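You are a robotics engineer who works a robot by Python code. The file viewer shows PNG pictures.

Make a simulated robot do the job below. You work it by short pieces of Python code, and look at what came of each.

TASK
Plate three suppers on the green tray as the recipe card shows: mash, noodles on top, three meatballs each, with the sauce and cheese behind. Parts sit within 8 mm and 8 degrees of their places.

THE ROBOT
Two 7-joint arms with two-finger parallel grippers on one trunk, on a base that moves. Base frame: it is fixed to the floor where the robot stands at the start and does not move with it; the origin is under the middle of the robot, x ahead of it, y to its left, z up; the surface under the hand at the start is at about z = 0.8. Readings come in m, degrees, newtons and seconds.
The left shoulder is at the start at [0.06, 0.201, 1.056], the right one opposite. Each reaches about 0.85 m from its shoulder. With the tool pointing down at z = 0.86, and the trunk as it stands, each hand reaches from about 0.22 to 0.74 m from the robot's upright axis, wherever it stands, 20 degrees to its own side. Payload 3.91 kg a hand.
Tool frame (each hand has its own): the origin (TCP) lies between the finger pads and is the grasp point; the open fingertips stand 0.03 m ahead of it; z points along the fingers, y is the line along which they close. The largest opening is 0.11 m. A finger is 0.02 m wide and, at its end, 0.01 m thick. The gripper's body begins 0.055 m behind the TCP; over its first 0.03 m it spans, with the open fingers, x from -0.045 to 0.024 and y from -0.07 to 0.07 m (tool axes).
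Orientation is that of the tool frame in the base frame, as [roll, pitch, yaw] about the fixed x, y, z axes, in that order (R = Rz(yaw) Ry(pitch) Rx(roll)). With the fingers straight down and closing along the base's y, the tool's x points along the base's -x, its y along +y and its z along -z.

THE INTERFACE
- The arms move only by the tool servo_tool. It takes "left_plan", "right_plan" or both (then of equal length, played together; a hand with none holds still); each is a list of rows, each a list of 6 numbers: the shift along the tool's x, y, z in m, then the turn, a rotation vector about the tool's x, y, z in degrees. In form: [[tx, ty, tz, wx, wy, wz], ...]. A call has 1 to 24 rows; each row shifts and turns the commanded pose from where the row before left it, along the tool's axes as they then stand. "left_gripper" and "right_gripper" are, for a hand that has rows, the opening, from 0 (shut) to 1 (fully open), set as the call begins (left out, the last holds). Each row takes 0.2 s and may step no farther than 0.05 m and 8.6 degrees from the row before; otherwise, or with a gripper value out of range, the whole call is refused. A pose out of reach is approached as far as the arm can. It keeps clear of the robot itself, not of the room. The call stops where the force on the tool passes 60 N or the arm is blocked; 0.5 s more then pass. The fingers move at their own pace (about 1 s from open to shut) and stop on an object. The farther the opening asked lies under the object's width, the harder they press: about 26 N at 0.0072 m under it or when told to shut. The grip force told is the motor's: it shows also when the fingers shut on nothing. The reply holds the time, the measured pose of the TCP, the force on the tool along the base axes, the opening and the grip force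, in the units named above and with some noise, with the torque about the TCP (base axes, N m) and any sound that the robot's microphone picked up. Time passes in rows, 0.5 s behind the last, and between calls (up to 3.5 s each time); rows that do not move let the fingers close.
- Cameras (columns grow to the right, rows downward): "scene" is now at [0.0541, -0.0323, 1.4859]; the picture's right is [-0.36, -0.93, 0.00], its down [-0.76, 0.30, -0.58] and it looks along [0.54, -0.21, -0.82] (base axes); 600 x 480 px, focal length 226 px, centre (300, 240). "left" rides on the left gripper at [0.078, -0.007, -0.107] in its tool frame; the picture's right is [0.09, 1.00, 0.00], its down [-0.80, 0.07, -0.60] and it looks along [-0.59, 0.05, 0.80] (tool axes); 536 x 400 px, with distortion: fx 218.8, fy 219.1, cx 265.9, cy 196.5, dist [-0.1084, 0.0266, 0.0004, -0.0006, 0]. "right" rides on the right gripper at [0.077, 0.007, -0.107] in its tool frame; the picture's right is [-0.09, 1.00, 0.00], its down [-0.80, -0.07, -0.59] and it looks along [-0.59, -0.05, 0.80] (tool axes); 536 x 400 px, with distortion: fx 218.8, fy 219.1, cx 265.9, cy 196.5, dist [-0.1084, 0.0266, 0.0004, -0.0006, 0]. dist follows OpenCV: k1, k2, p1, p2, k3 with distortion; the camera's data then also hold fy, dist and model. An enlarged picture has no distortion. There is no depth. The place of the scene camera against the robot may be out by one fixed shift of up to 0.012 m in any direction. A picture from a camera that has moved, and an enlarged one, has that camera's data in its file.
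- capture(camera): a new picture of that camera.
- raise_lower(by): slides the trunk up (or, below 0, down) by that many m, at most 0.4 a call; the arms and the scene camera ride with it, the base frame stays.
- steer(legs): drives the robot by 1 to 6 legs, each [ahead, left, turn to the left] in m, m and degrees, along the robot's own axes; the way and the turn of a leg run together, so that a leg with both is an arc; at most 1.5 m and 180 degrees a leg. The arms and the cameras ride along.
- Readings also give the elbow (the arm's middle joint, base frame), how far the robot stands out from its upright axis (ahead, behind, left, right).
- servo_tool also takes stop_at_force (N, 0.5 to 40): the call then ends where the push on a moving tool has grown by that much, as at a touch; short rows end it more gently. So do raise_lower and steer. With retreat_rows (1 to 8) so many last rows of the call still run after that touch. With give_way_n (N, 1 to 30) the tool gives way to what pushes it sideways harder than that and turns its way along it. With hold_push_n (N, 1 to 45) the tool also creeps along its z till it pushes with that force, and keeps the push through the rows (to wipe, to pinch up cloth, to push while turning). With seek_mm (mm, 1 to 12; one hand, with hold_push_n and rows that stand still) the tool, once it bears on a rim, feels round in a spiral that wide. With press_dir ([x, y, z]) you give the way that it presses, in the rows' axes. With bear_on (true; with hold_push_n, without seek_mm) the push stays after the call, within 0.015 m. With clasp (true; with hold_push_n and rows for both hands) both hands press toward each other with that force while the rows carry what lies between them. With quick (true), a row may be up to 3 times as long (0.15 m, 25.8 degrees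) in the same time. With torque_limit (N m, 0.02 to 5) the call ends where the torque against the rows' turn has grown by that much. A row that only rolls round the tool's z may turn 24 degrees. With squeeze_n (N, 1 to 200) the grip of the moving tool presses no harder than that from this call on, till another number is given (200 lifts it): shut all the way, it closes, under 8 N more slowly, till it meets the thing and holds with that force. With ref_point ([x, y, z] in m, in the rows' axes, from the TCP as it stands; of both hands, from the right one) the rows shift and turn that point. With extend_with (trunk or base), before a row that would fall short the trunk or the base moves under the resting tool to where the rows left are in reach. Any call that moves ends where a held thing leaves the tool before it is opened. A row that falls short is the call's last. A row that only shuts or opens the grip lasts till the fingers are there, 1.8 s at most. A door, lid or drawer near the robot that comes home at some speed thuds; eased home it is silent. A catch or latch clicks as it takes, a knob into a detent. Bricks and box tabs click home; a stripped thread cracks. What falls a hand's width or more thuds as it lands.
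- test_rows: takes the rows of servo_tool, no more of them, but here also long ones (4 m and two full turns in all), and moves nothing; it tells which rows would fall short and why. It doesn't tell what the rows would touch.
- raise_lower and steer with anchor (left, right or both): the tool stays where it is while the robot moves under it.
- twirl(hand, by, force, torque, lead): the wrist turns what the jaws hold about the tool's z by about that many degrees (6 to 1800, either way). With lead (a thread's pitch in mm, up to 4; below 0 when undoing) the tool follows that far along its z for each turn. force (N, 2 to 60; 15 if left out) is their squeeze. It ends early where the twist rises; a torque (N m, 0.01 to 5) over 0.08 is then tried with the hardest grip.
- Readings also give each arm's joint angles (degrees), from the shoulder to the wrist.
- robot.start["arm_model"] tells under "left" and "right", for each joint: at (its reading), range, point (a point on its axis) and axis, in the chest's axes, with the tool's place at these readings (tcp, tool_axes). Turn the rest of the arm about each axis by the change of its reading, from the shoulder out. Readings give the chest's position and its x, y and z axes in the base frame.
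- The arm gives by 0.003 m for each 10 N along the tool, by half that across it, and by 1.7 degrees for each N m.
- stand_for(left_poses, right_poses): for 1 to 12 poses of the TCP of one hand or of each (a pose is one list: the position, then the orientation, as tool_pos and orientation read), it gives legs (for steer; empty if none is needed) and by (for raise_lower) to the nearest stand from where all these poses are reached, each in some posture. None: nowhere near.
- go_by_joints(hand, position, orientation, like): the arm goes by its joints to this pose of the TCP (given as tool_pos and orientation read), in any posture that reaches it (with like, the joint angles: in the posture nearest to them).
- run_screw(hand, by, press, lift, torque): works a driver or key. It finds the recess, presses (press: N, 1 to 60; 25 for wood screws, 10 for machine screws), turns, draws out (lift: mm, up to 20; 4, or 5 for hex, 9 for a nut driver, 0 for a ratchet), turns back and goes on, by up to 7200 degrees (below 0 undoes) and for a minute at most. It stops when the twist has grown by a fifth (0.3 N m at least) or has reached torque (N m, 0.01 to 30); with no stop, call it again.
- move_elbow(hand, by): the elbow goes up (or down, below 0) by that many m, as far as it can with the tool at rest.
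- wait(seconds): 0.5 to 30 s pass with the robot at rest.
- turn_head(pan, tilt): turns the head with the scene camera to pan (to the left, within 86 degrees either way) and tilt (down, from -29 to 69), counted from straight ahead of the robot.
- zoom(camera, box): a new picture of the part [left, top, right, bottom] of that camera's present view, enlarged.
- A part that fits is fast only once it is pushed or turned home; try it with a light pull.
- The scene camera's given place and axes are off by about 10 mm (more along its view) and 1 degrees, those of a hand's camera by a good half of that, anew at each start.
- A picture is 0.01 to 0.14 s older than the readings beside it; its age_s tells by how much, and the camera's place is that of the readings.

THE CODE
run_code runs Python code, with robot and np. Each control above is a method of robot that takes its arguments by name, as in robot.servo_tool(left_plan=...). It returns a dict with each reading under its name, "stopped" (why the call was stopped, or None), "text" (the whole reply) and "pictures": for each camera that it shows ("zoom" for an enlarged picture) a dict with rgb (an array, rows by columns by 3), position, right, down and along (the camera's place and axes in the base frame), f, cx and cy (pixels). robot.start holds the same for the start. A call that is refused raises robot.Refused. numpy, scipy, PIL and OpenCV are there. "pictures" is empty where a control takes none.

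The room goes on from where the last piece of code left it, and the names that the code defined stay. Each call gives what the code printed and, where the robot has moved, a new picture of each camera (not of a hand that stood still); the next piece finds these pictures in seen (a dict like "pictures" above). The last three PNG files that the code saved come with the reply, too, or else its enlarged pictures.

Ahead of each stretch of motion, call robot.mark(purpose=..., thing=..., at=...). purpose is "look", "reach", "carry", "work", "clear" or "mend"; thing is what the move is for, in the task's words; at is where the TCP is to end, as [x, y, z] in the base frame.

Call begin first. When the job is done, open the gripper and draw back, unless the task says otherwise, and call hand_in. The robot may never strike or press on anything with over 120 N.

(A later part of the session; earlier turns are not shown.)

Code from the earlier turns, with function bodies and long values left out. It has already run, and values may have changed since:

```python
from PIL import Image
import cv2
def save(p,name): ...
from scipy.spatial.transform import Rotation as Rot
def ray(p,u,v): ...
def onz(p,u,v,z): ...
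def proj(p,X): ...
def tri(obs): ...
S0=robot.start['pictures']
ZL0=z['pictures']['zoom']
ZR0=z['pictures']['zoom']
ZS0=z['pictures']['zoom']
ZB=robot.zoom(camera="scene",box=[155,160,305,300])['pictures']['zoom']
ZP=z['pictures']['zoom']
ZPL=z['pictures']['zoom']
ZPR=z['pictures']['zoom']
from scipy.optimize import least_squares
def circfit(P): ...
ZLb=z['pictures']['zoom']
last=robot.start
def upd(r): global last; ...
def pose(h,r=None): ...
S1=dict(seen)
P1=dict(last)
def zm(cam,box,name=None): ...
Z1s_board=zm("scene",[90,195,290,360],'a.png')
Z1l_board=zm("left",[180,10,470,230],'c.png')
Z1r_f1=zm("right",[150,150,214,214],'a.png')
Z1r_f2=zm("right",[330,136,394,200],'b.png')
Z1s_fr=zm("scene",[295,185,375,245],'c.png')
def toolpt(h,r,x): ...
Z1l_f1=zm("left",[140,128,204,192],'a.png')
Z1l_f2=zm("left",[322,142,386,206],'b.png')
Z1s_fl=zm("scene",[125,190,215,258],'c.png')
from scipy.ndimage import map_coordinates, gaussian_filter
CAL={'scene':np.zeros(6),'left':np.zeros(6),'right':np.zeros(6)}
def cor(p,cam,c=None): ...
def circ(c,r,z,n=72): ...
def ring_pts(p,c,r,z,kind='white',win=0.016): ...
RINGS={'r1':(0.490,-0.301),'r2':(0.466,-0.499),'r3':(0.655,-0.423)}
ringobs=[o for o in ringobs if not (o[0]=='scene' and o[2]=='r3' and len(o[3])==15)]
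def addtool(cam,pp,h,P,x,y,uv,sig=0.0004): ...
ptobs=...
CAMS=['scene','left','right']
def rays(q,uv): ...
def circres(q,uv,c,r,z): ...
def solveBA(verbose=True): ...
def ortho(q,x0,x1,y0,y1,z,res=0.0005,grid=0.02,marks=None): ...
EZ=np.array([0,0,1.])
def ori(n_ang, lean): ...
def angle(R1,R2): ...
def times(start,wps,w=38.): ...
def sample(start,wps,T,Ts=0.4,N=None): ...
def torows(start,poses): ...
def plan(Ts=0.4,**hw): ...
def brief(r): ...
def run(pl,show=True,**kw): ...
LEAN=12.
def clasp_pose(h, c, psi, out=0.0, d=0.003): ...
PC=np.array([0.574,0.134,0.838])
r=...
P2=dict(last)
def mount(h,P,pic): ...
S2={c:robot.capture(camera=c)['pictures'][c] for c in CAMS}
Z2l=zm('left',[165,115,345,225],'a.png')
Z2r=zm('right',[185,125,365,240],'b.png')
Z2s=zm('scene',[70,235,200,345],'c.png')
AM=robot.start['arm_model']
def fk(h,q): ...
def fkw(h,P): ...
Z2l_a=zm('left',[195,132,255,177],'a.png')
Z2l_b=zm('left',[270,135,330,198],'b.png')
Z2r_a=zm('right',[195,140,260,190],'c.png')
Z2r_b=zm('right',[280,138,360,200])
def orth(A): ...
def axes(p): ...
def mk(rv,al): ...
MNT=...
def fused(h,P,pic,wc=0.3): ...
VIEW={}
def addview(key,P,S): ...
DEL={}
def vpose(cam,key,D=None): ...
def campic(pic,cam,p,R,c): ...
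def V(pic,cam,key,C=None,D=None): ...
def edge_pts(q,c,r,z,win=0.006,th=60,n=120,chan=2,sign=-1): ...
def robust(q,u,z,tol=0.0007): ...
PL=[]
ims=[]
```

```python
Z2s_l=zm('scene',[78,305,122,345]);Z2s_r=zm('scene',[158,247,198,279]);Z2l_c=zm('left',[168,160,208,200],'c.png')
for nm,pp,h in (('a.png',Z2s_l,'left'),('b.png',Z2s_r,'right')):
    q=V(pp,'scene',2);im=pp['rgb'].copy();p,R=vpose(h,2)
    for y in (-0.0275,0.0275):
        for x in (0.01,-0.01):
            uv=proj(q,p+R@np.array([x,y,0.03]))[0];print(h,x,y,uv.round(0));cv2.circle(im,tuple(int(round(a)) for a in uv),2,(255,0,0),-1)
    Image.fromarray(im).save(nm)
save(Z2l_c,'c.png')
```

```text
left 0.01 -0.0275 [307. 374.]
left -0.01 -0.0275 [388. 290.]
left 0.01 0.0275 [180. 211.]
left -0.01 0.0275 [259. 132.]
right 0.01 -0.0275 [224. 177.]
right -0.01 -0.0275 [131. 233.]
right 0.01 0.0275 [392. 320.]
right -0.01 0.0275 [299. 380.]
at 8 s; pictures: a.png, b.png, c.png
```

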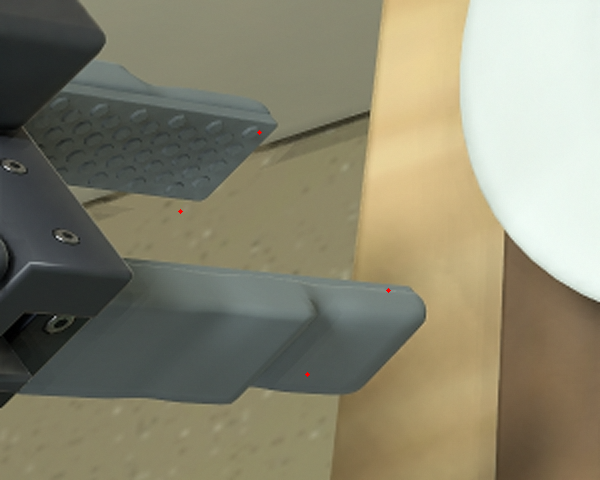

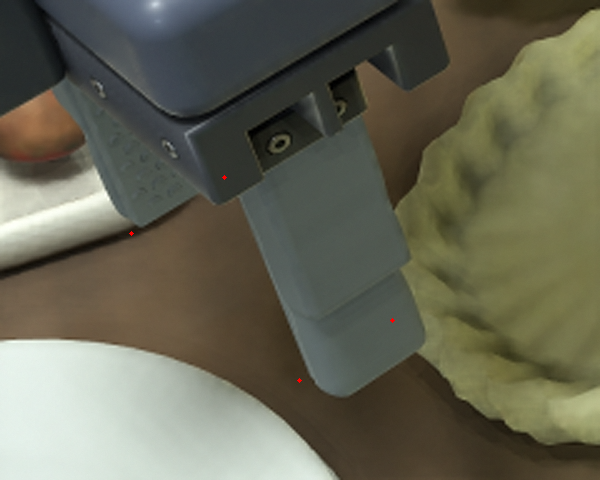

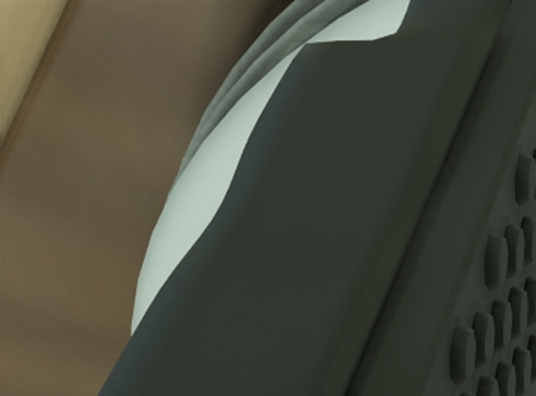

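```python
keyof={id(ZS0):0,id(ZR0):0,id(ZL0):0,id(ZB):0,id(ZLb):0,id(S0['left']):0}
RO=[(cam,pp,keyof.get(id(pp),1),k,u) for cam,pp,k,u in ringobs]
PO={n:[(cam,pp,keyof.get(id(pp),1),uv) for cam,pp,uv in o] for n,o in ptobs.items() if n!='bFR'}
PO['bFR']=[(cam,pp,keyof.get(id(pp),1),uv) for cam,pp,uv in ptobs['bFR']]
PO['bFL'].append(('left',S2['left'],2,(214,68)))
# cam,pic,key,hand,tool point,uv,sigma
TO=[]
def at(cam,pp,key,h,x,y,uv,sig): TO.append((cam,pp,key,h,np.array([x,y,0.03]),uv,sig))
w=0.055
for a in (('right',Z1r_f1,.01,-w,(303,80)),('right',Z1r_f1,-.01,-w,(351,217)),('right',Z1r_f2,.01,w,(162,90)),('right',Z1r_f2,-.01,w,(142,237)),
          ('left',Z1l_f1,.01,-w,(343,100)),('left',Z1l_f1,-.01,-w,(364,252)),('left',Z1l_f2,.01,w,(189,94)),('left',Z1l_f2,-.01,w,(143,234))):
    at(a[0],a[1],1,a[0],a[2],a[3],a[4],0.0003)
w=0.0275
for a in (('left',Z2l_a,.01,-w,(257,125),3e-4),('left',Z2l_b,.01,w,(292,114),3e-4),('left',Z2l_b,-.01,w,(263,266),6e-4),('right',Z2r_a,.01,-w,(254,152),3e-4),('right',Z2r_a,-.01,-w,(292,330),6e-4),('right',Z2r_b,.01,w,(174,95),3e-4)):
    at(a[0],a[1],2,a[0],a[2],a[3],a[4],a[5])
at('scene',Z2s_l,2,'left',.01,w,(203,202),6e-4);at('scene',Z2s_l,2,'left',-.01,w,(278,123),6e-4);at('scene',Z2s_r,2,'right',-.01,-w,(139,227),6e-4)
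w=0.055
at('scene',Z1s_fl,1,'left',.01,w,(182,381),.0008);at('scene',Z1s_fl,1,'left',-.01,w,(181,335),.0008);at('scene',Z1s_fl,1,'left',.01,-w,(540,282),.0008)
at('scene',Z1s_fr,1,'right',.01,w,(160,360),.0008);at('scene',Z1s_fr,1,'right',.01,-w,(462,267),.0008);at('scene',Z1s_fr,1,'right',-.01,-w,(432,226),.0008)
PL2=[(c,p,k,u[::max(1,len(u)//16)]) for c,p,k,u in PL]+[('left',Z2l_c,2,np.array([(131,325),(137,275),(152,233),(200,140),(250,88)])),('right',Z2r_b,2,np.array([(445,312),(461,355),(330,182),(385,222)]))]
def solve2(fixR=None):
    names=list(PO);vk=list(VIEW)
    x0=np.r_[np.concatenate([CAL[c] for c in CAMS]),np.array(list(RINGS.values())).ravel(),0.06,0.804,0.574,0.133,0.095,0.838,
             np.concatenate([tri([(V(o[1],o[0],o[2]),*o[3]) for o in PO[n]])[0] for n in names]),np.zeros(6*len(vk))]
    i0=30+3*len(names)
    def f(x):
        C={c:x[6*i:6*i+6] for i,c in enumerate(CAMS)};D={k:x[i0+6*i:i0+6*i+6] for i,k in enumerate(vk)};res=[]
        for c in CAMS:
            s=1 if c=='scene' else .6
            res+=list(C[c][:3]/(0.012*s))+list(C[c][3:]/(0.009*s))
        for k in vk: res+=list(D[k][:3]/0.0017)+list(D[k][3:]/(0.0014 if k[0]=='scene' else 0.0009))
        rc=dict(zip(RINGS,x[18:24].reshape(3,2)))
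        for cam,pp,key,k,u in RO: res+=list(circres(V(pp,cam,key,C,D),u[::4],rc[k],x[24],x[25])/0.0005)
        for cam,pp,key,u in PL2: res+=list(circres(V(pp,cam,key,C,D),u,x[26:28],x[28],x[29])/(0.0003 if key==2 and cam!='scene' else 0.0008))
        for cam,pp,key,h,X,uv,sig in TO:
            p,R=vpose(h,key,D);o,d=ray(V(pp,cam,key,C,D),*uv);res+=list(np.cross(p+R@X-o,d)/sig)
        for i,n in enumerate(names):
            X=x[30+3*i:33+3*i]
            for cam,pp,key,uv in PO[n]:
                o,d=ray(V(pp,cam,key,C,D),*uv);res+=list(np.cross(X-o,d)/0.001)
        if fixR: res+=[(x[28]-fixR)/0.0002]
        return np.array(res)
    so=least_squares(f,x0,x_scale=0.01,loss='soft_l1',f_scale=2.);x=so.x
    sd=np.sqrt(np.diag(np.linalg.inv(so.jac.T@so.jac)))
    for i,c in enumerate(CAMS):
        CAL[c]=x[6*i:6*i+6];print(c,np.degrees(CAL[c][:3]).round(2),(CAL[c][3:]*1000).round(1),'sd',np.degrees(sd[6*i:6*i+3]).round(2),(sd[6*i+3:6*i+6]*1000).round(1))
    for i,k in enumerate(vk):
        DEL[k]=x[i0+6*i:i0+6*i+6];print(k,np.degrees(DEL[k][:3]).round(2),(DEL[k][3:]*1000).round(1))
    print('rings',x[18:26].round(4),sd[18:26].round(4));print('plate',x[26:30].round(4),sd[26:30].round(4))
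    for i,n in enumerate(names): print(n,x[30+3*i:33+3*i].round(4))
    print('rms',np.sqrt(np.mean(so.fun**2)),'max',np.abs(so.fun).max())
    return x
xb=solve2()
for h in ('left','right'): print(h,vpose(h,2)[0].round(4),pose(h)[0])
```

```text
scene [0.54 0.46 0.05] [-3.2 -1.3  4. ] sd [0.1  0.11 0.1 ] [1.5 1.4 1.3]
left [ 0.22  0.45 -0.02] [0.9 6.3 2.8] sd [0.1  0.09 0.09] [0.3 0.3 0.4]
right [ 0.28 -0.03 -0.03] [-0.4  2.   2.3] sd [0.1  0.1  0.09] [0.3 0.3 0.4]
('scene', 0) [ 0.02 -0.03 -0.  ] [ 0.3 -0.8 -0.1]
('right', 0) [-0.05  0.01 -0.05] [0.6 0.6 1. ]
('left', 0) [0.01 0.   0.05] [ 0.2 -0.1 -0.7]
('scene', 1) [-0.03  0.01 -0.01] [ 0.2  0.8 -0.3]
('right', 1) [0.   0.02 0.08] [-0.7  0.4 -0.1]
('left', 1) [ 0.04  0.02 -0.03] [-0.   0.4  0.4]
('scene', 2) [0.   0.01 0.01] [-0.2  0.1  0.3]
('left', 2) [-0.03  0.04  0.  ] [-0.4 -1.  -0.5]
('right', 2) [-0.02  0.03 -0.  ] [ 0.2 -0.3  0. ]
rings [ 0.4959 -0.3054  0.4714 -0.5032  0.6577 -0.4259  0.0596  0.8072] [0.0007 0.0006 0.0009 0.001  0.001  0.0009 0.0001 0.0009]
plate [0.5722 0.1338 0.0949 0.8402] [0.0005 0.0005 0.0002 0.0006]
bFL [0.4708 0.2474 0.8047]
tabFL [0.4437 0.2906 0.7985]
chtop [ 0.4736 -0.1235  0.8862]
bFR [ 0.4337 -0.1681  0.8047]
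rms 0.4174331956250323 max 1.7582573189530808
left [0.5247 0.2423 0.9108] [0.5251 0.2432 0.9109]
right [0.6201 0.0262 0.9112] [0.6197 0.0263 0.9112]
at 8 s; pictures: none, as the robot has not moved
```

```python
def cylz(q,u,v,c,r):
    o,d=ray(q,u,v);a=d[:2]@d[:2];b=2*d[:2]@(o[:2]-c);cc=(o[:2]-c)@(o[:2]-c)-r*r
    t=(-b-np.sqrt(b*b-4*a*cc))/(2*a);return (o+t*d)[2]
import matplotlib; matplotlib.use('Agg'); import matplotlib.pyplot as plt
fig,ax=plt.subplots(4,1,figsize=(9,10))
for a,(cam,pp,col) in zip(ax,(('left',Z2l_a,480),('left',Z2l_b,30),('right',Z2r_a,500),('right',Z2r_b,30))):
    q=V(pp,cam,2);vs=np.arange(15,170)
    a.plot([cylz(q,col,v,xb[26:28],0.095) for v in vs],pp['rgb'][vs,col-5:col+5].mean((1,2)));a.grid();a.set_xlim(0.82,0.852);a.set_title(cam)
plt.tight_layout();plt.savefig('a.png',dpi=90)
```

```text
Traceback (most recent call last):
  File "code27", line 5, in <module>
    import matplotlib; matplotlib.use('Agg'); import matplotlib.pyplot as plt
    ^^^^^^^^^^^^^^^^^
ModuleNotFoundError: No module named 'matplotlib'
at 8 s; pictures: none, as the robot has not moved
```

```python
from scipy.signal import find_peaks
for cam,pp,col in (('left',Z2l_a,480),('left',Z2l_a,330),('left',Z2l_b,30),('left',Z2l_b,230),('right',Z2r_a,500),('right',Z2r_a,330),('right',Z2r_b,30),('right',Z2r_b,130)):
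    q=V(pp,cam,2);vs=np.arange(15,190)
    g=np.gradient(gaussian_filter(pp['rgb'][vs,col-3:col+4].astype(float).mean((1,2)),1.0))
    pk=find_peaks(g,height=1.5)[0]
    print(cam,col,[(int(vs[k]),round(cylz(q,col,vs[k],xb[26:28],0.095),4),round(g[k],1)) for k in pk])
```

```text
left 480 [(70, np.float64(0.8286), np.float64(20.9)), (102, np.float64(0.8346), np.float64(16.9)), (135, np.float64(0.8404), np.float64(36.8)), (141, np.float64(0.8415), np.float64(2.0)), (147, np.float64(0.8425), np.float64(1.9)), (149, np.float64(0.8429), np.float64(1.9)), (161, np.float64(0.8449), np.float64(5.8))]
left 330 [(82, np.float64(0.8286), np.float64(20.7)), (113, np.float64(0.8345), np.float64(14.0)), (145, np.float64(0.8404), np.float64(33.3)), (151, np.float64(0.8415), np.float64(1.7)), (156, np.float64(0.8423), np.float64(2.0)), (172, np.float64(0.8451), np.float64(5.5))]
left 30 [(35, np.float64(0.8287), np.float64(22.7)), (58, np.float64(0.8345), np.float64(20.6)), (82, np.float64(0.8404), np.float64(37.8)), (87, np.float64(0.8416), np.float64(2.8)), (94, np.float64(0.8433), np.float64(1.9)), (102, np.float64(0.8451), np.float64(6.5))]
left 230 [(86, np.float64(0.8288), np.float64(16.8)), (108, np.float64(0.8346), np.float64(14.7)), (131, np.float64(0.8405), np.float64(28.5)), (143, np.float64(0.8435), np.float64(2.0)), (150, np.float64(0.8452), np.float64(2.3))]
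right 500 [(45, np.float64(0.8286), np.float64(19.2)), (75, np.float64(0.8346), np.float64(20.0)), (106, np.float64(0.8406), np.float64(19.4)), (113, np.float64(0.8419), np.float64(2.0)), (121, np.float64(0.8434), np.float64(1.5))]
right 330 [(90, np.float64(0.829), np.float64(18.5)), (118, np.float64(0.8348), np.float64(17.7)), (148, np.float64(0.8408), np.float64(21.1)), (154, np.float64(0.8419), np.float64(1.6)), (164, np.float64(0.8439), np.float64(1.5)), (169, np.float64(0.8448), np.float64(1.7))]
right 30 [(45, np.float64(0.8284), np.float64(28.9)), (68, np.float64(0.8343), np.float64(36.2)), (93, np.float64(0.8403), np.float64(36.0)), (99, np.float64(0.8418), np.float64(2.8)), (109, np.float64(0.8441), np.float64(12.3))]
right 130 [(59, np.float64(0.8284), np.float64(37.1)), (82, np.float64(0.8344), np.float64(35.5)), (105, np.float64(0.8402), np.float64(41.5)), (122, np.float64(0.8443), np.float64(4.0))]
at 8 s; pictures: none, as the robot has not moved
```

```python
def plan(Ts=0.4,st=None,w=38.,**hw):
    st={h:(st[h] if st and h in st else pose(h)) for h in hw};T={h:times(st[h],hw[h],w) for h in hw}
    N=max(int(np.ceil((T[h][-1]+Ts)/0.2-1e-6)) for h in hw)
    return {h+'_plan':torows(st[h],sample(st[h],hw[h],T[h],Ts,N)) for h in hw}
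HH=('left','right')
RINGS={'r1':xb[18:20].copy(),'r2':xb[20:22].copy(),'r3':xb[22:24].copy()}
PC=np.array([0.5722,0.1338,0.8404])
tg={h:clasp_pose(h,PC,25,out=0.004,d=0.0025) for h in HH}
robot.mark(purpose="reach",thing="top plate",at=[float(a) for a in tg['right'][0]])
r=run(plan(st={h:vpose(h,2) for h in HH},**{h:[(*tg[h],0.06)] for h in HH}),stop_at_force=6)
print(tg['left'][0],tg['right'][0])
```

```text
t=11.4 stopped=None
 left [0.5249, 0.2354, 0.8664] [-179.9, 12.0, 114.8] F[0.3, -0.8, -0.9] w0.0551 g0.1 j[29.2, 25.2, -4.7, 109.4, -4.5, 34.8, -89.2]
 right [0.6203, 0.0348, 0.8662] [180.0, 11.9, -65.1] F[-1.2, -0.4, -1.4] w0.0547 g0.0 j[-26.9, 79.5, 23.5, 48.6, -30.2, 67.8, -71.8] | chest [0.0928, -0.0973, 1.0554] left joints allow a turn about the tool's z of: [130.0, -320.0] right joints allow a turn about the tool's z of: [270.0, -110.0]
[0.52552954 0.23388512 0.86521994] [0.61887046 0.03371488 0.86521994]
at 11 s; pictures: scene, right, left
```

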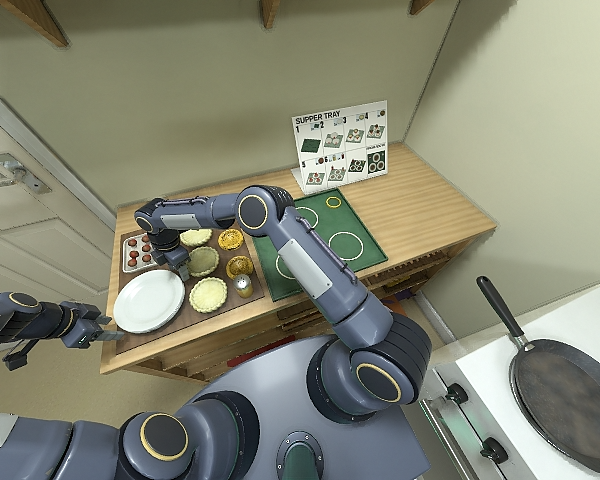

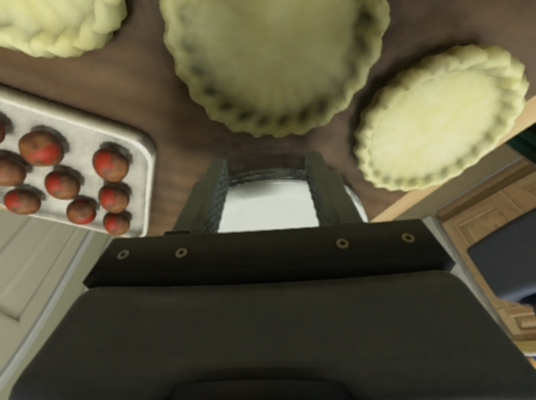

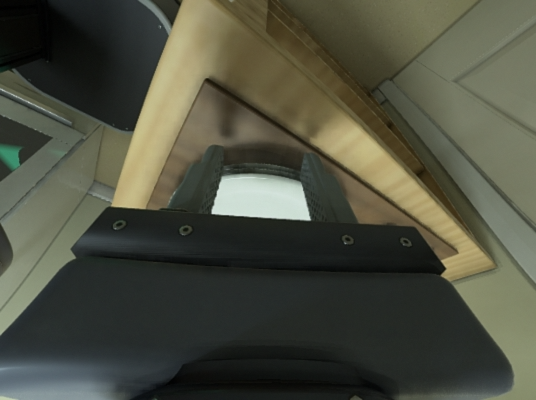

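```python
P3=dict(last);S3=dict(seen);addview(3,P3,S3)
def gam(im,g=0.6): return (255*(im/255.)**g).astype(np.uint8)
Z3l=zm('left',[200,135,320,220]);Z3r=zm('right',[205,145,380,232]);Z3s=zm('scene',[85,240,200,345])
out=[]
for cam,pp in (('left',Z3l),('right',Z3r)):
    q=V(pp,cam,3);im=gam(pp['rgb']).copy()
    for zz in (0.8404,0.8345,0.8286):
        for uv in proj(q,circ(PC,0.095,zz,180)):
            if 0<uv[0]<536 and 0<uv[1]<400: cv2.circle(im,tuple(int(round(a)) for a in uv),1,(255,0,0),-1)
    p,R=vpose(cam,3)
    for y in (-0.0275,0.0275):
        for x in (0.01,-0.01):
            X=p+R@np.array([x,y,0.03]);uv=proj(q,X)[0];cv2.circle(im,tuple(int(round(a)) for a in uv),2,(0,255,0),-1)
            if x<0: print(cam,X.round(4),np.linalg.norm(X[:2]-PC[:2]).round(4))
    out.append(im)
Image.fromarray(np.hstack([cv2.resize(o,None,fx=1.5,fy=1.5) for o in out])).save('a.png')
q=V(Z3s,'scene',3);im=Z3s['rgb'].copy()
for h in HH:
    p,R=vpose(h,3)
    for y in (-0.0275,0.0275):
        for x in (0.01,-0.01):
            uv=proj(q,p+R@np.array([x,y,0.03]))[0];cv2.circle(im,tuple(int(round(a)) for a in uv),1,(255,0,0),-1)
Image.fromarray(cv2.resize(im,None,fx=1.6,fy=1.6)).save('b.png')
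```

```text
left [0.5066 0.2092 0.8398] 0.0999
left [0.5566 0.2322 0.8397] 0.0996
right [0.6382 0.0615 0.8387] 0.0978
right [0.5883 0.0384 0.8387] 0.0968
at 11 s; pictures: a.png, b.png
```

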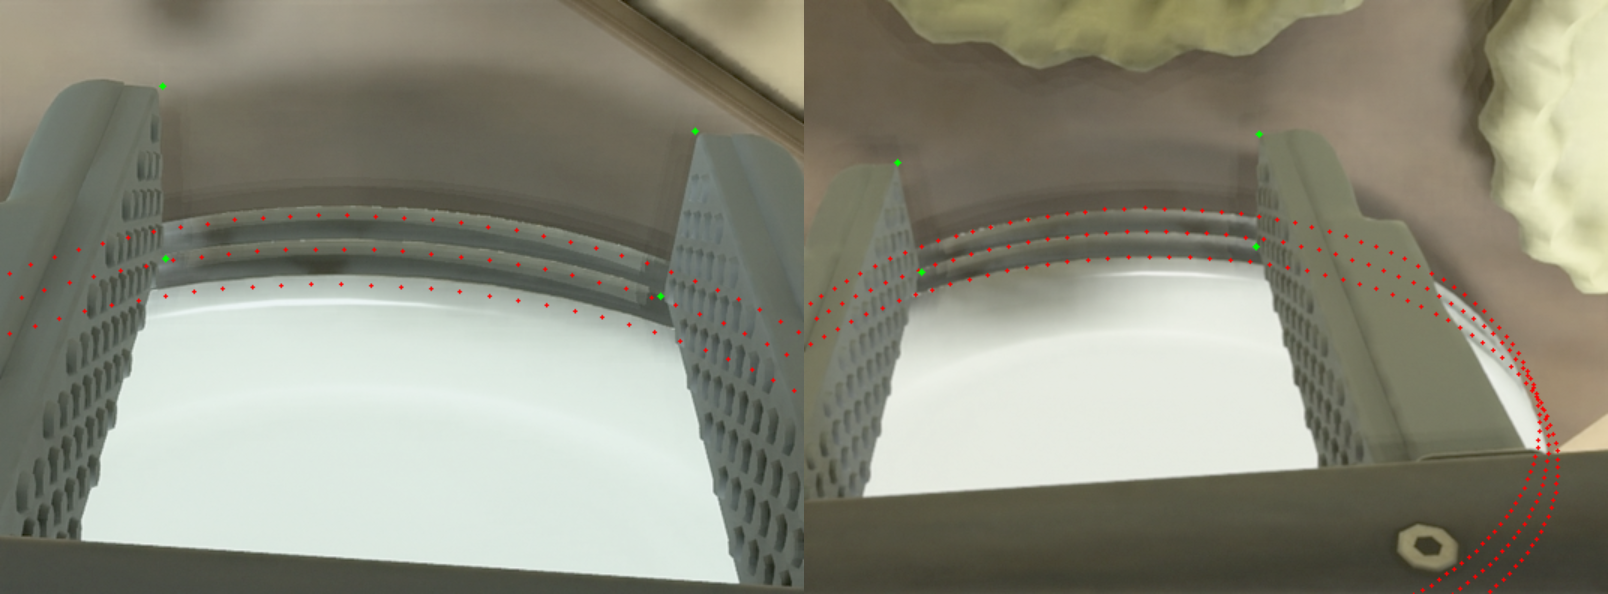

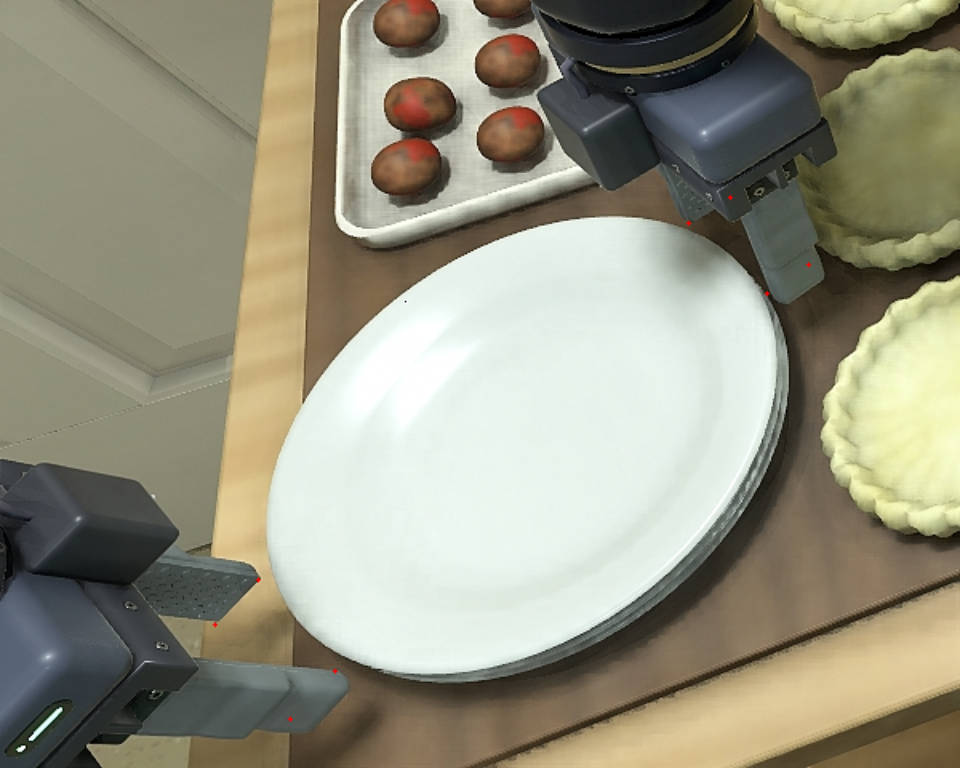

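```python
def nvec(h,psi):
    a=np.radians(90+psi if h=='left' else psi-90);return np.array([np.cos(a),np.sin(a),0])
def relrow(h,dw,R=None):
    R=pose(h)[1] if R is None else R
    return [float(a) for a in R.T@np.array(dw,float)]+[0.,0.,0.]
Z6=[0.]*6
r=run({'left_plan':[relrow('left',-0.0015*EZ-0.002*nvec('left',25))],'right_plan':[relrow('right',-0.0011*EZ)]})
robot.mark(purpose="carry",thing="top plate",at=[float(a) for a in clasp_pose('right',[*RINGS['r2'],0.828],25)[0]])
PD=[-float(np.cos(np.radians(LEAN))),0.,float(np.sin(np.radians(LEAN)))]
print(pose('left')[1]@PD,pose('right')[1]@PD)
r=run({'left_plan':[Z6]*6,'right_plan':[Z6]*6},clasp=True,hold_push_n=10)
print(r['left_torque'],r['right_torque'])
```

```text
t=12.1 stopped=None
 left [0.5241, 0.2325, 0.8671] [180.0, 12.0, 114.8] F[-0.7, -0.4, 0.9] w0.0551 g0.0 j[28.9, 25.4, -4.8, 109.5, -4.6, 34.6, -88.9]
 right [0.6182, 0.0355, 0.8641] [180.0, 11.9, -65.1] F[-0.6, 0.4, -0.2] w0.0547 g0.1 j[-26.8, 79.5, 23.4, 48.8, -30.2, 67.6, -71.8] | chest [0.0928, -0.0973, 1.0554] left joints allow a turn about the tool's z of: [130.0, -320.0] right joints allow a turn about the tool's z of: [270.0, -110.0]
[ 4.19452082e-01 -9.07777479e-01 -1.56802285e-17] [-0.42103517  0.90704263 -0.00174533]
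t=13.6 stopped=None
 left [0.5279, 0.2274, 0.8671] [-179.9, 11.4, 115.0] F[-5.2, 8.2, -0.4] w0.0554 g0.1 j[27.2, 25.7, -5.4, 109.5, -5.6, 34.5, -86.8]
 right [0.6179, 0.039, 0.8648] [179.9, 11.1, -65.3] F[3.6, -7.7, -0.3] w0.055 g0.8 j[-27.8, 79.9, 23.0, 48.1, -30.5, 67.7, -70.8] | chest [0.0926, -0.0973, 1.0554] left joints allow a turn about the tool's z of: [130.0, -320.0] right joints allow a turn about the tool's z of: [270.0, -110.0]
[0.19, 0.09, 0.01] [-0.19, -0.08, -0.18]
at 14 s; pictures: scene, right, left
```

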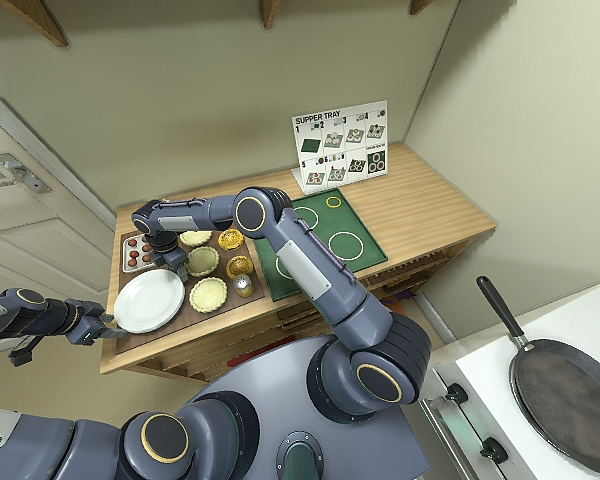

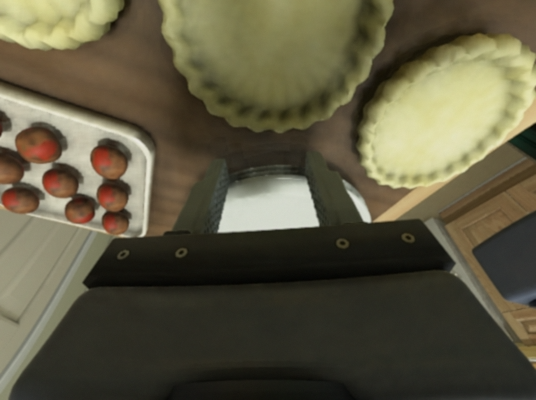

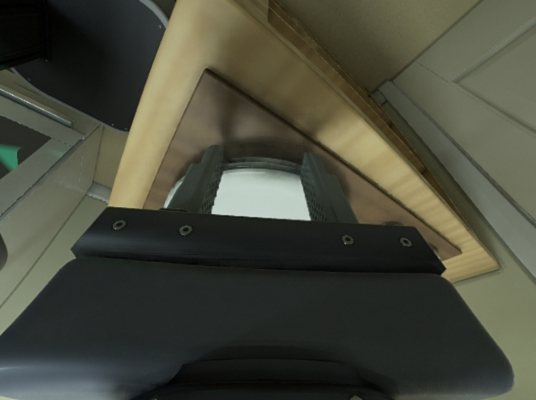

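```python
P4=dict(last);S4=dict(seen);addview(4,P4,S4)
def contact_view(name='a.png'):
    ims=[]
    for cam,b in (('left',[207,150,247,190]),('left',[282,152,322,192]),('right',[212,158,252,198]),('right',[288,154,328,194])):
        pp=zm(cam,b);im=gam(np.mean([pp['rgb']]+[zm(cam,b)['rgb'] for i in range(2)],0),0.5).copy()
        q=campic(pp,cam,np.zeros(3),np.eye(3),CAL[cam]);y=last[cam+'_width']/2*(-1 if b[0]<250 else 1)
        for d in (0,0.002,0.004,0.006):
            uv=proj(q,np.array([-0.01,y,0.03-d]))[0];cv2.circle(im,tuple(int(round(a)) for a in uv),2,(0,255,0) if d==0 else (255,0,0),-1)
        ims.append(im)
    Image.fromarray(np.vstack([np.hstack(ims[:2]),np.hstack(ims[2:])])).save(name)
contact_view()
for h in HH: print(h,vpose(h,4)[0].round(4),[fkw(h,P)[0].round(4) for P in (P2,P3,P4)])
```

```text
left [0.5276 0.2274 0.8669] [array([0.5236, 0.2446, 0.9111]), array([0.5236, 0.2361, 0.8678]), array([0.5262, 0.2292, 0.8667])]
right [0.6181 0.0396 0.865 ] [array([0.6194, 0.0283, 0.911 ]), array([0.6182, 0.0365, 0.8668]), array([0.6175, 0.0409, 0.8656])]
at 14 s; pictures: a.png
```

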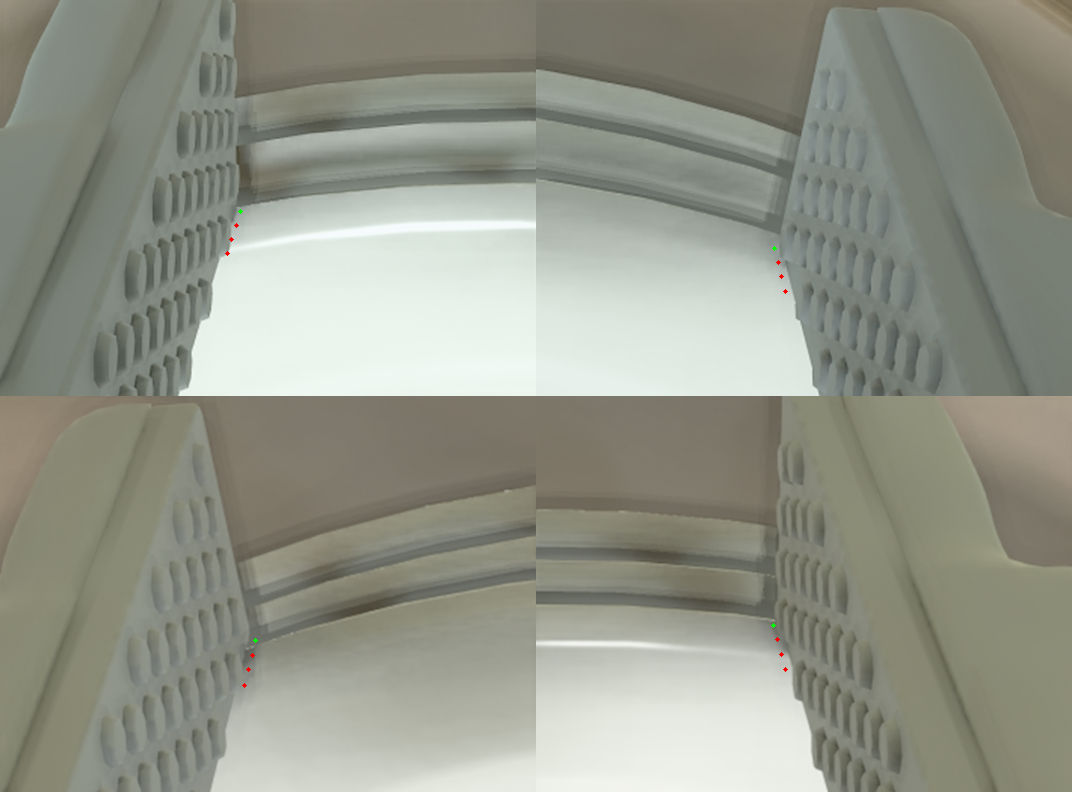

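```python
Z4s=zm('scene',[85,240,200,345]);Z4l=zm('left',[165,135,345,225]);Z4r=zm('right',[205,145,380,232])
for nm,pp,key in (('2',Z2s,2),('3',Z3s,3),('4',Z4s,4)):
    q=V(pp,'scene',key);u,cf=robust(q,edge_pts(q,PC[:2],0.095,0.8404,win=0.006,n=240),0.8404)
    print(nm,len(u),cf[0].round(4),round(cf[1],4), 'px',(np.array(cv2.fitEllipse(((u-[pp['cx'],pp['cy']])/pp['f']*1000).astype(np.float32))[0])*0.78).round(2))
def rims(cam,pp,ys=(-0.02,0,0.02)):
    q=campic(pp,cam,np.zeros(3),np.eye(3),CAL[cam]);g=gaussian_filter(pp['rgb'].astype(float).mean(2),0.8)
    l=np.radians(pose(cam)[1][2,0]*0+11.5);xh=np.array([np.cos(l),0,-np.sin(l)])
    for y in ys:
        s_=np.linspace(0.016,-0.006,221);X=np.array([-0.01,y,0.03])+np.outer(s_,xh)
        uv=proj(q,X);v=np.gradient(map_coordinates(g,[uv[:,1],uv[:,0]],order=1));pk=find_peaks(v,height=0.6,distance=15)[0]
        print(cam,y,[(round(s_[k]*1000,2),round(v[k],1)) for k in pk])
for pp in (Z3l,Z4l): rims('left',pp)
for pp in (Z3r,Z4r): rims('right',pp)
a=zm('scene',[100,300,140,340],'a.png');b=zm('scene',[160,255,200,295],'b.png')
```

```text
2 210 [0.5721 0.1339] 0.0949 px [-523.8   209.36]
3 210 [0.5722 0.1335] 0.0949 px [-523.76  209.43]
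4 188 [0.5732 0.1329] 0.0948 px [-523.11  208.06]
left -0.02 [(np.float64(7.4), np.float64(5.9)), (np.float64(2.8), np.float64(6.0)), (np.float64(-0.7), np.float64(1.7)), (np.float64(-2.5), np.float64(15.0)), (np.float64(-5.9), np.float64(8.6))]
left 0 [(np.float64(9.8), np.float64(8.3)), (np.float64(5.3), np.float64(6.5)), (np.float64(1.6), np.float64(1.1)), (np.float64(0.0), np.float64(12.2)), (np.float64(-3.6), np.float64(9.6)), (np.float64(-5.2), np.float64(0.7))]
left 0.02 [(np.float64(7.3), np.float64(9.3)), (np.float64(3.0), np.float64(7.6)), (np.float64(-2.0), np.float64(14.3)), (np.float64(-3.9), np.float64(1.7)), (np.float64(-5.8), np.float64(2.1))]
left -0.02 [(np.float64(12.7), np.float64(3.3)), (np.float64(8.5), np.float64(12.0)), (np.float64(2.8), np.float64(10.4)), (np.float64(0.9), np.float64(1.9)), (np.float64(-0.8), np.float64(7.2))]
left 0 [(np.float64(15.3), np.float64(7.3)), (np.float64(10.9), np.float64(4.9)), (np.float64(5.2), np.float64(6.8)), (np.float64(1.6), np.float64(5.5)), (np.float64(-1.1), np.float64(0.9)), (np.float64(-2.8), np.float64(0.7)), (np.float64(-4.5), np.float64(1.1))]
left 0.02 [(np.float64(12.9), np.float64(7.1)), (np.float64(8.9), np.float64(5.3)), (np.float64(3.4), np.float64(7.1)), (np.float64(1.4), np.float64(1.0)), (np.float64(-0.2), np.float64(1.5)), (np.float64(-3.2), np.float64(1.0)), (np.float64(-4.7), np.float64(0.9))]
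right -0.02 [(np.float64(7.7), np.float64(4.2)), (np.float64(3.0), np.float64(5.1)), (np.float64(-2.2), np.float64(5.8))]
right 0 [(np.float64(10.4), np.float64(3.6)), (np.float64(5.7), np.float64(3.0)), (np.float64(0.1), np.float64(4.4)), (np.float64(-1.7), np.float64(1.0)), (np.float64(-3.4), np.float64(1.3)), (np.float64(-5.5), np.float64(0.8))]
right 0.02 [(np.float64(8.1), np.float64(6.7)), (np.float64(3.4), np.float64(6.7)), (np.float64(-1.9), np.float64(8.7)), (np.float64(-5.0), np.float64(7.0))]
right -0.02 [(np.float64(10.2), np.float64(3.5)), (np.float64(5.8), np.float64(5.2)), (np.float64(1.8), np.float64(6.0)), (np.float64(-3.0), np.float64(0.9)), (np.float64(-4.5), np.float64(0.9))]
right 0 [(np.float64(13.1), np.float64(3.4)), (np.float64(11.0), np.float64(0.8)), (np.float64(8.5), np.float64(2.7)), (np.float64(4.4), np.float64(4.5)), (np.float64(2.7), np.float64(0.8)), (np.float64(-1.9), np.float64(1.1)), (np.float64(-4.5), np.float64(1.1))]
right 0.02 [(np.float64(11.4), np.float64(1.9)), (np.float64(6.9), np.float64(2.1)), (np.float64(2.4), np.float64(7.4)), (np.float64(-0.6), np.float64(6.7)), (np.float64(-4.3), np.float64(1.4))]
at 14 s; pictures: a.png, b.png
```

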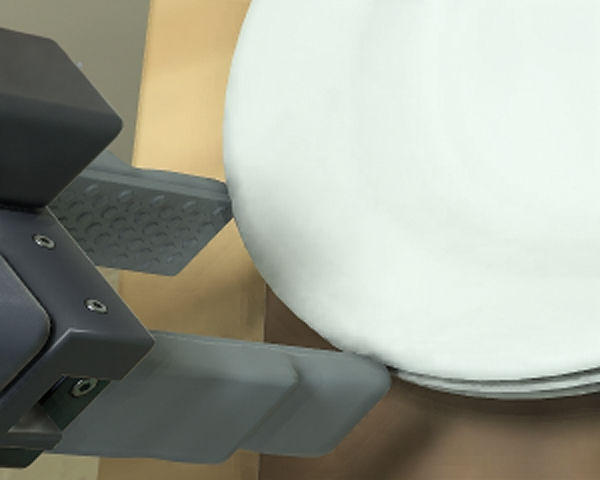

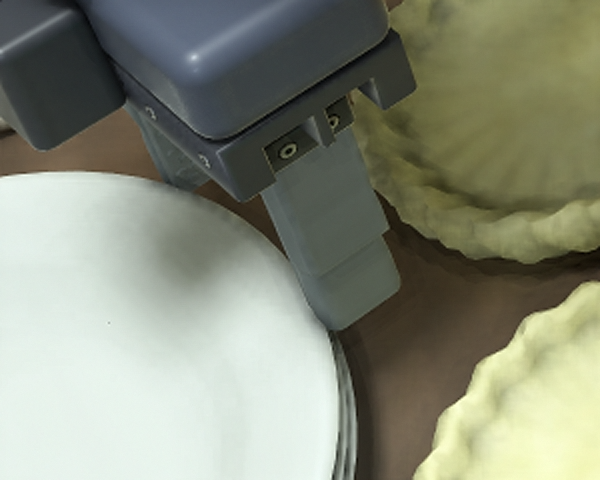

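```python
def rigid(path,Ts=0.4,w=20.):
    # path: [(shift of the plate's middle from now, turn about z from now, speed)]
    st={h:pose(h) for h in HH};c0=(st['left'][0]+st['right'][0])/2
    wps=[(c0+np.array(d,float),Rot.from_euler('z',a,degrees=True).as_matrix(),v) for d,a,v in path]
    s0=(c0,np.eye(3));ps=sample(s0,wps,times(s0,wps,w),Ts)
    return {h+'_plan':torows(st[h],[(p+R@(st[h][0]-c0),R@st[h][1]) for p,R in ps]) for h in HH}
r=run(rigid([([0,0,0.03],0,0.03)]),clasp=True,hold_push_n=10)
print(r['left_torque'],r['right_torque'])
contact_view('a.png');zm('scene',[70,235,200,345],'b.png');
```

```text
t=15.4 stopped=None
 left [0.5271, 0.2275, 0.8942] [-179.8, 11.4, 115.1] F[-4.6, 8.2, -1.4] w0.0555 g0.9 j[25.9, 21.6, -5.3, 109.1, -6.0, 39.1, -85.4]
 right [0.6179, 0.0395, 0.8941] [179.8, 11.1, -65.3] F[3.2, -8.4, -1.3] w0.055 g1.1 j[-28.5, 77.5, 23.5, 47.7, -29.7, 70.6, -70.7] | chest [0.0928, -0.0973, 1.0554] left joints allow a turn about the tool's z of: [130.0, -310.0] right joints allow a turn about the tool's z of: [270.0, -110.0]
[0.24, 0.13, 0.01] [-0.19, -0.13, -0.1]
at 15 s; pictures: scene, right, left, a.png, b.png
```

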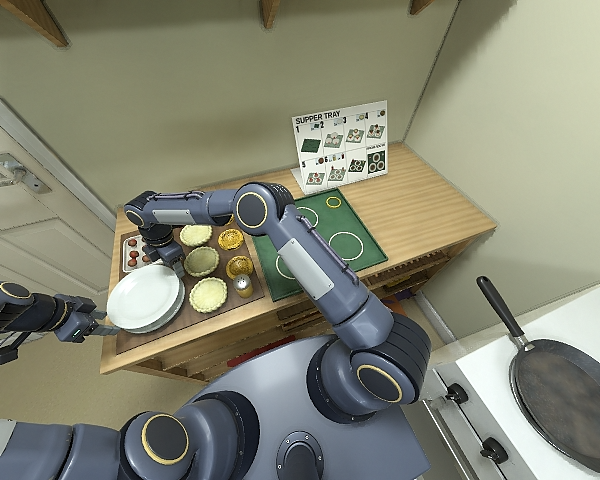

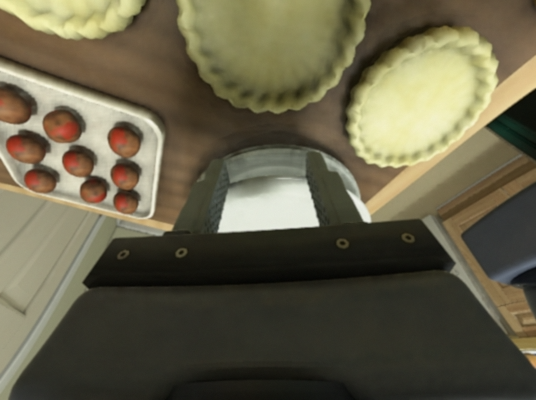

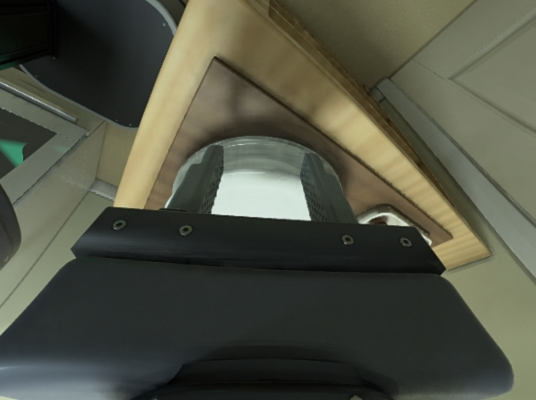

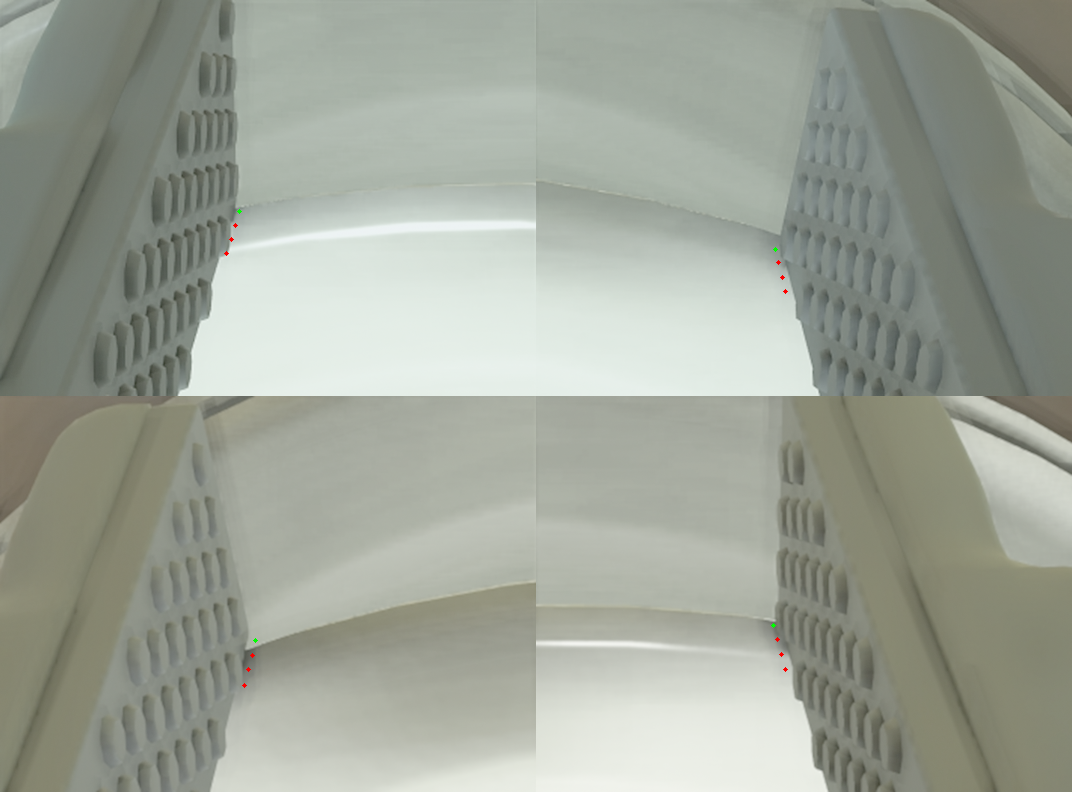

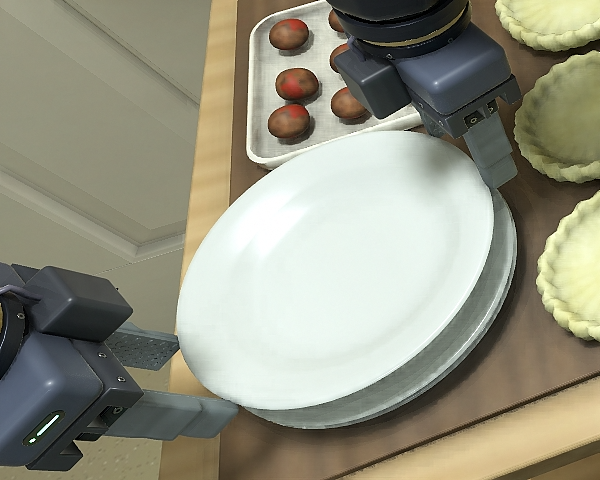

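```python
def mid(): return (pose('left')[0]+pose('right')[0])/2
c0=mid()
pl=rigid([(np.r_[0.622,-0.02,c0[2]+0.004]-c0,0,0.11),(np.r_[0.622,-0.21,c0[2]+0.004]-c0,0,0.11),(np.r_[0.60,-0.26,c0[2]+0.002]-c0,0,0.11)],Ts=0.7)
print(len(pl['left_plan']),robot.test_rows(**pl)['text'])
r=run(pl,clasp=True,hold_push_n=10)
contact_view('a.png')
```

```text
22 every row is in reach
t=20.3 stopped=None
 left [0.5781, -0.2148, 0.8985] [179.9, 11.9, 114.9] F[0.0, 0.7, -0.6] w0.0549 g0.0 j[-32.0, 52.8, -5.5, 87.2, -11.4, 39.6, -22.0]
 right [0.6249, -0.3068, 0.892] [179.9, 12.1, -65.0] F[-0.7, 0.6, -0.1] w0.0547 g0.1 j[8.9, 53.2, 22.3, 74.7, -29.8, 65.3, -99.4] | chest [0.0936, -0.1007, 1.0561] left joints allow a turn about the tool's z of: [180.0, -240.0] right joints allow a turn about the tool's z of: [320.0, -80.0]
at 20 s; pictures: scene, right, left, a.png
```

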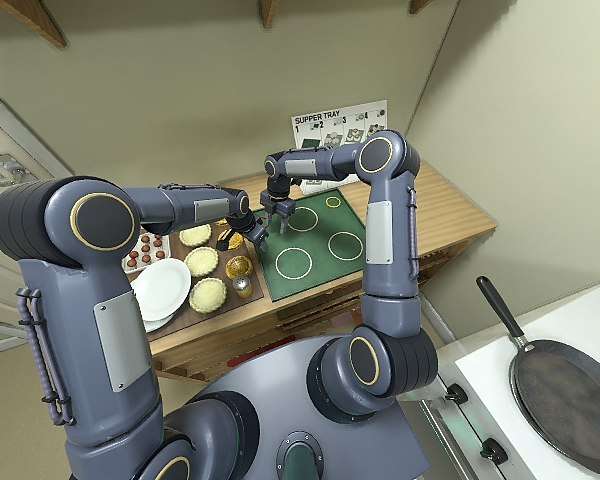

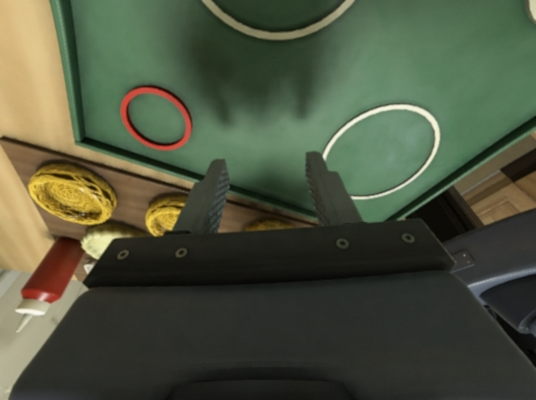

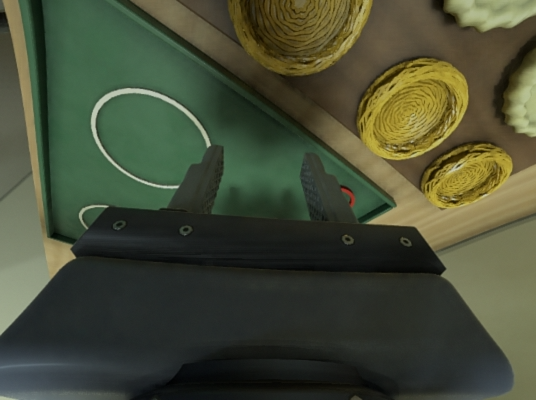

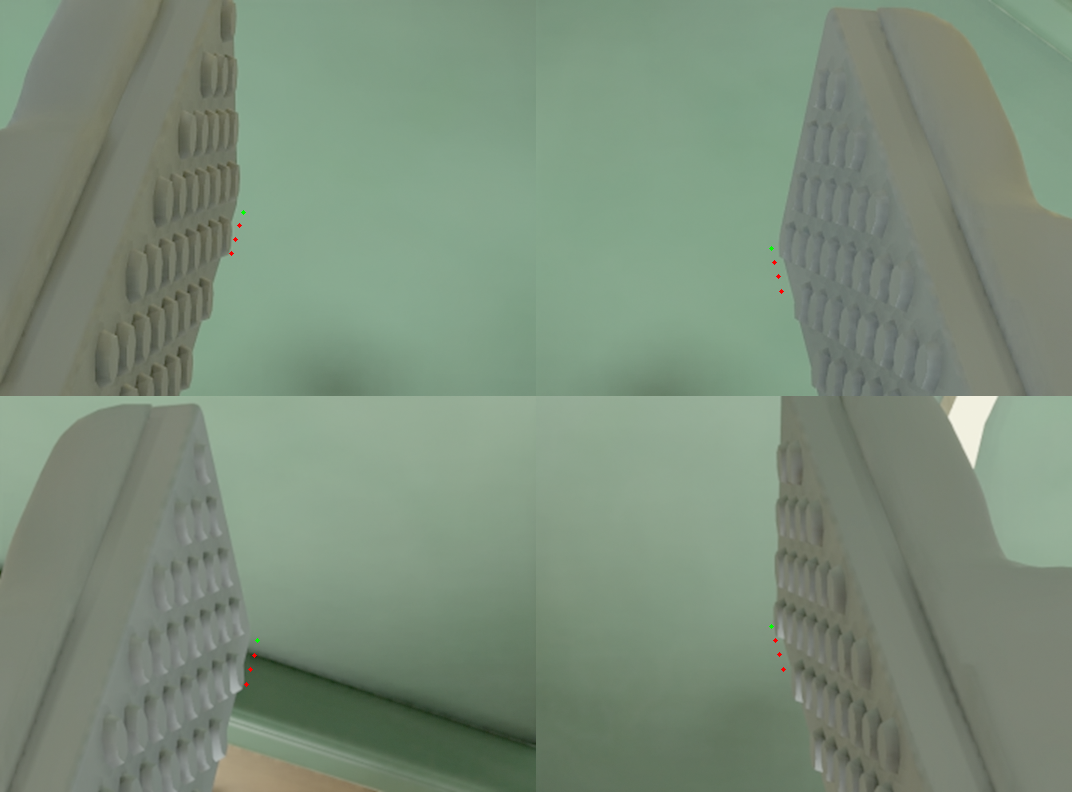

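```python
print(r['text'])
P5=dict(last);S5=dict(seen);addview(5,P5,S5)
Z5s=zm('scene',[110,235,235,345],'a.png');Z5s2=zm('scene',[130,250,205,310],'b.png')
Image.fromarray(ortho(V(Z5s,'scene',5),0.44,0.76,-0.10,0.26,0.84,marks=[circ(PC,0.095,0)])).save('c.png')
```

```text
clock: 20.3
left_tool_pos: [0.5781, -0.2148, 0.8985]
left_orientation: [179.9, 11.9, 114.9]
left_ft_force: [0.0, 0.7, -0.6]
left_torque: [-0.01, -0.02, 0.01]
left_width: 0.0549
left_finger_force: 0.0
left_joint angles: [-32.0, 52.8, -5.5, 87.2, -11.4, 39.6, -22.0]
left_elbow: [0.3927, 0.0023, 1.2959]
right_tool_pos: [0.6249, -0.3068, 0.892]
right_orientation: [179.9, 12.1, -65.0]
right_ft_force: [-0.7, 0.6, -0.1]
right_torque: [0.0, 0.0, -0.03]
right_width: 0.0547
right_finger_force: 0.1
right_joint angles: [8.9, 53.2, 22.3, 74.7, -29.8, 65.3, -99.4]
right_elbow: [0.3768, -0.4448, 1.2351]
left joints allow a turn about the tool's z of: [180.0, -240.0]
right joints allow a turn about the tool's z of: [320.0, -80.0]
trunk travel left (down, up): [-0.5, 0.09]
robot x, y, heading: [0.0928, -0.0985, -6.8]
stands out: [0.63, 0.287, 0.296, 0.389]
chest position: [0.0936, -0.1007, 1.0561]
chest axes: [[0.9929, -0.1186, -0.0026], [0.1186, 0.9929, 0.0007], [0.0025, -0.001, 1.0]]
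head pan, tilt: [-21.2, 54.8]
at 20 s; pictures: a.png, b.png, c.png
```

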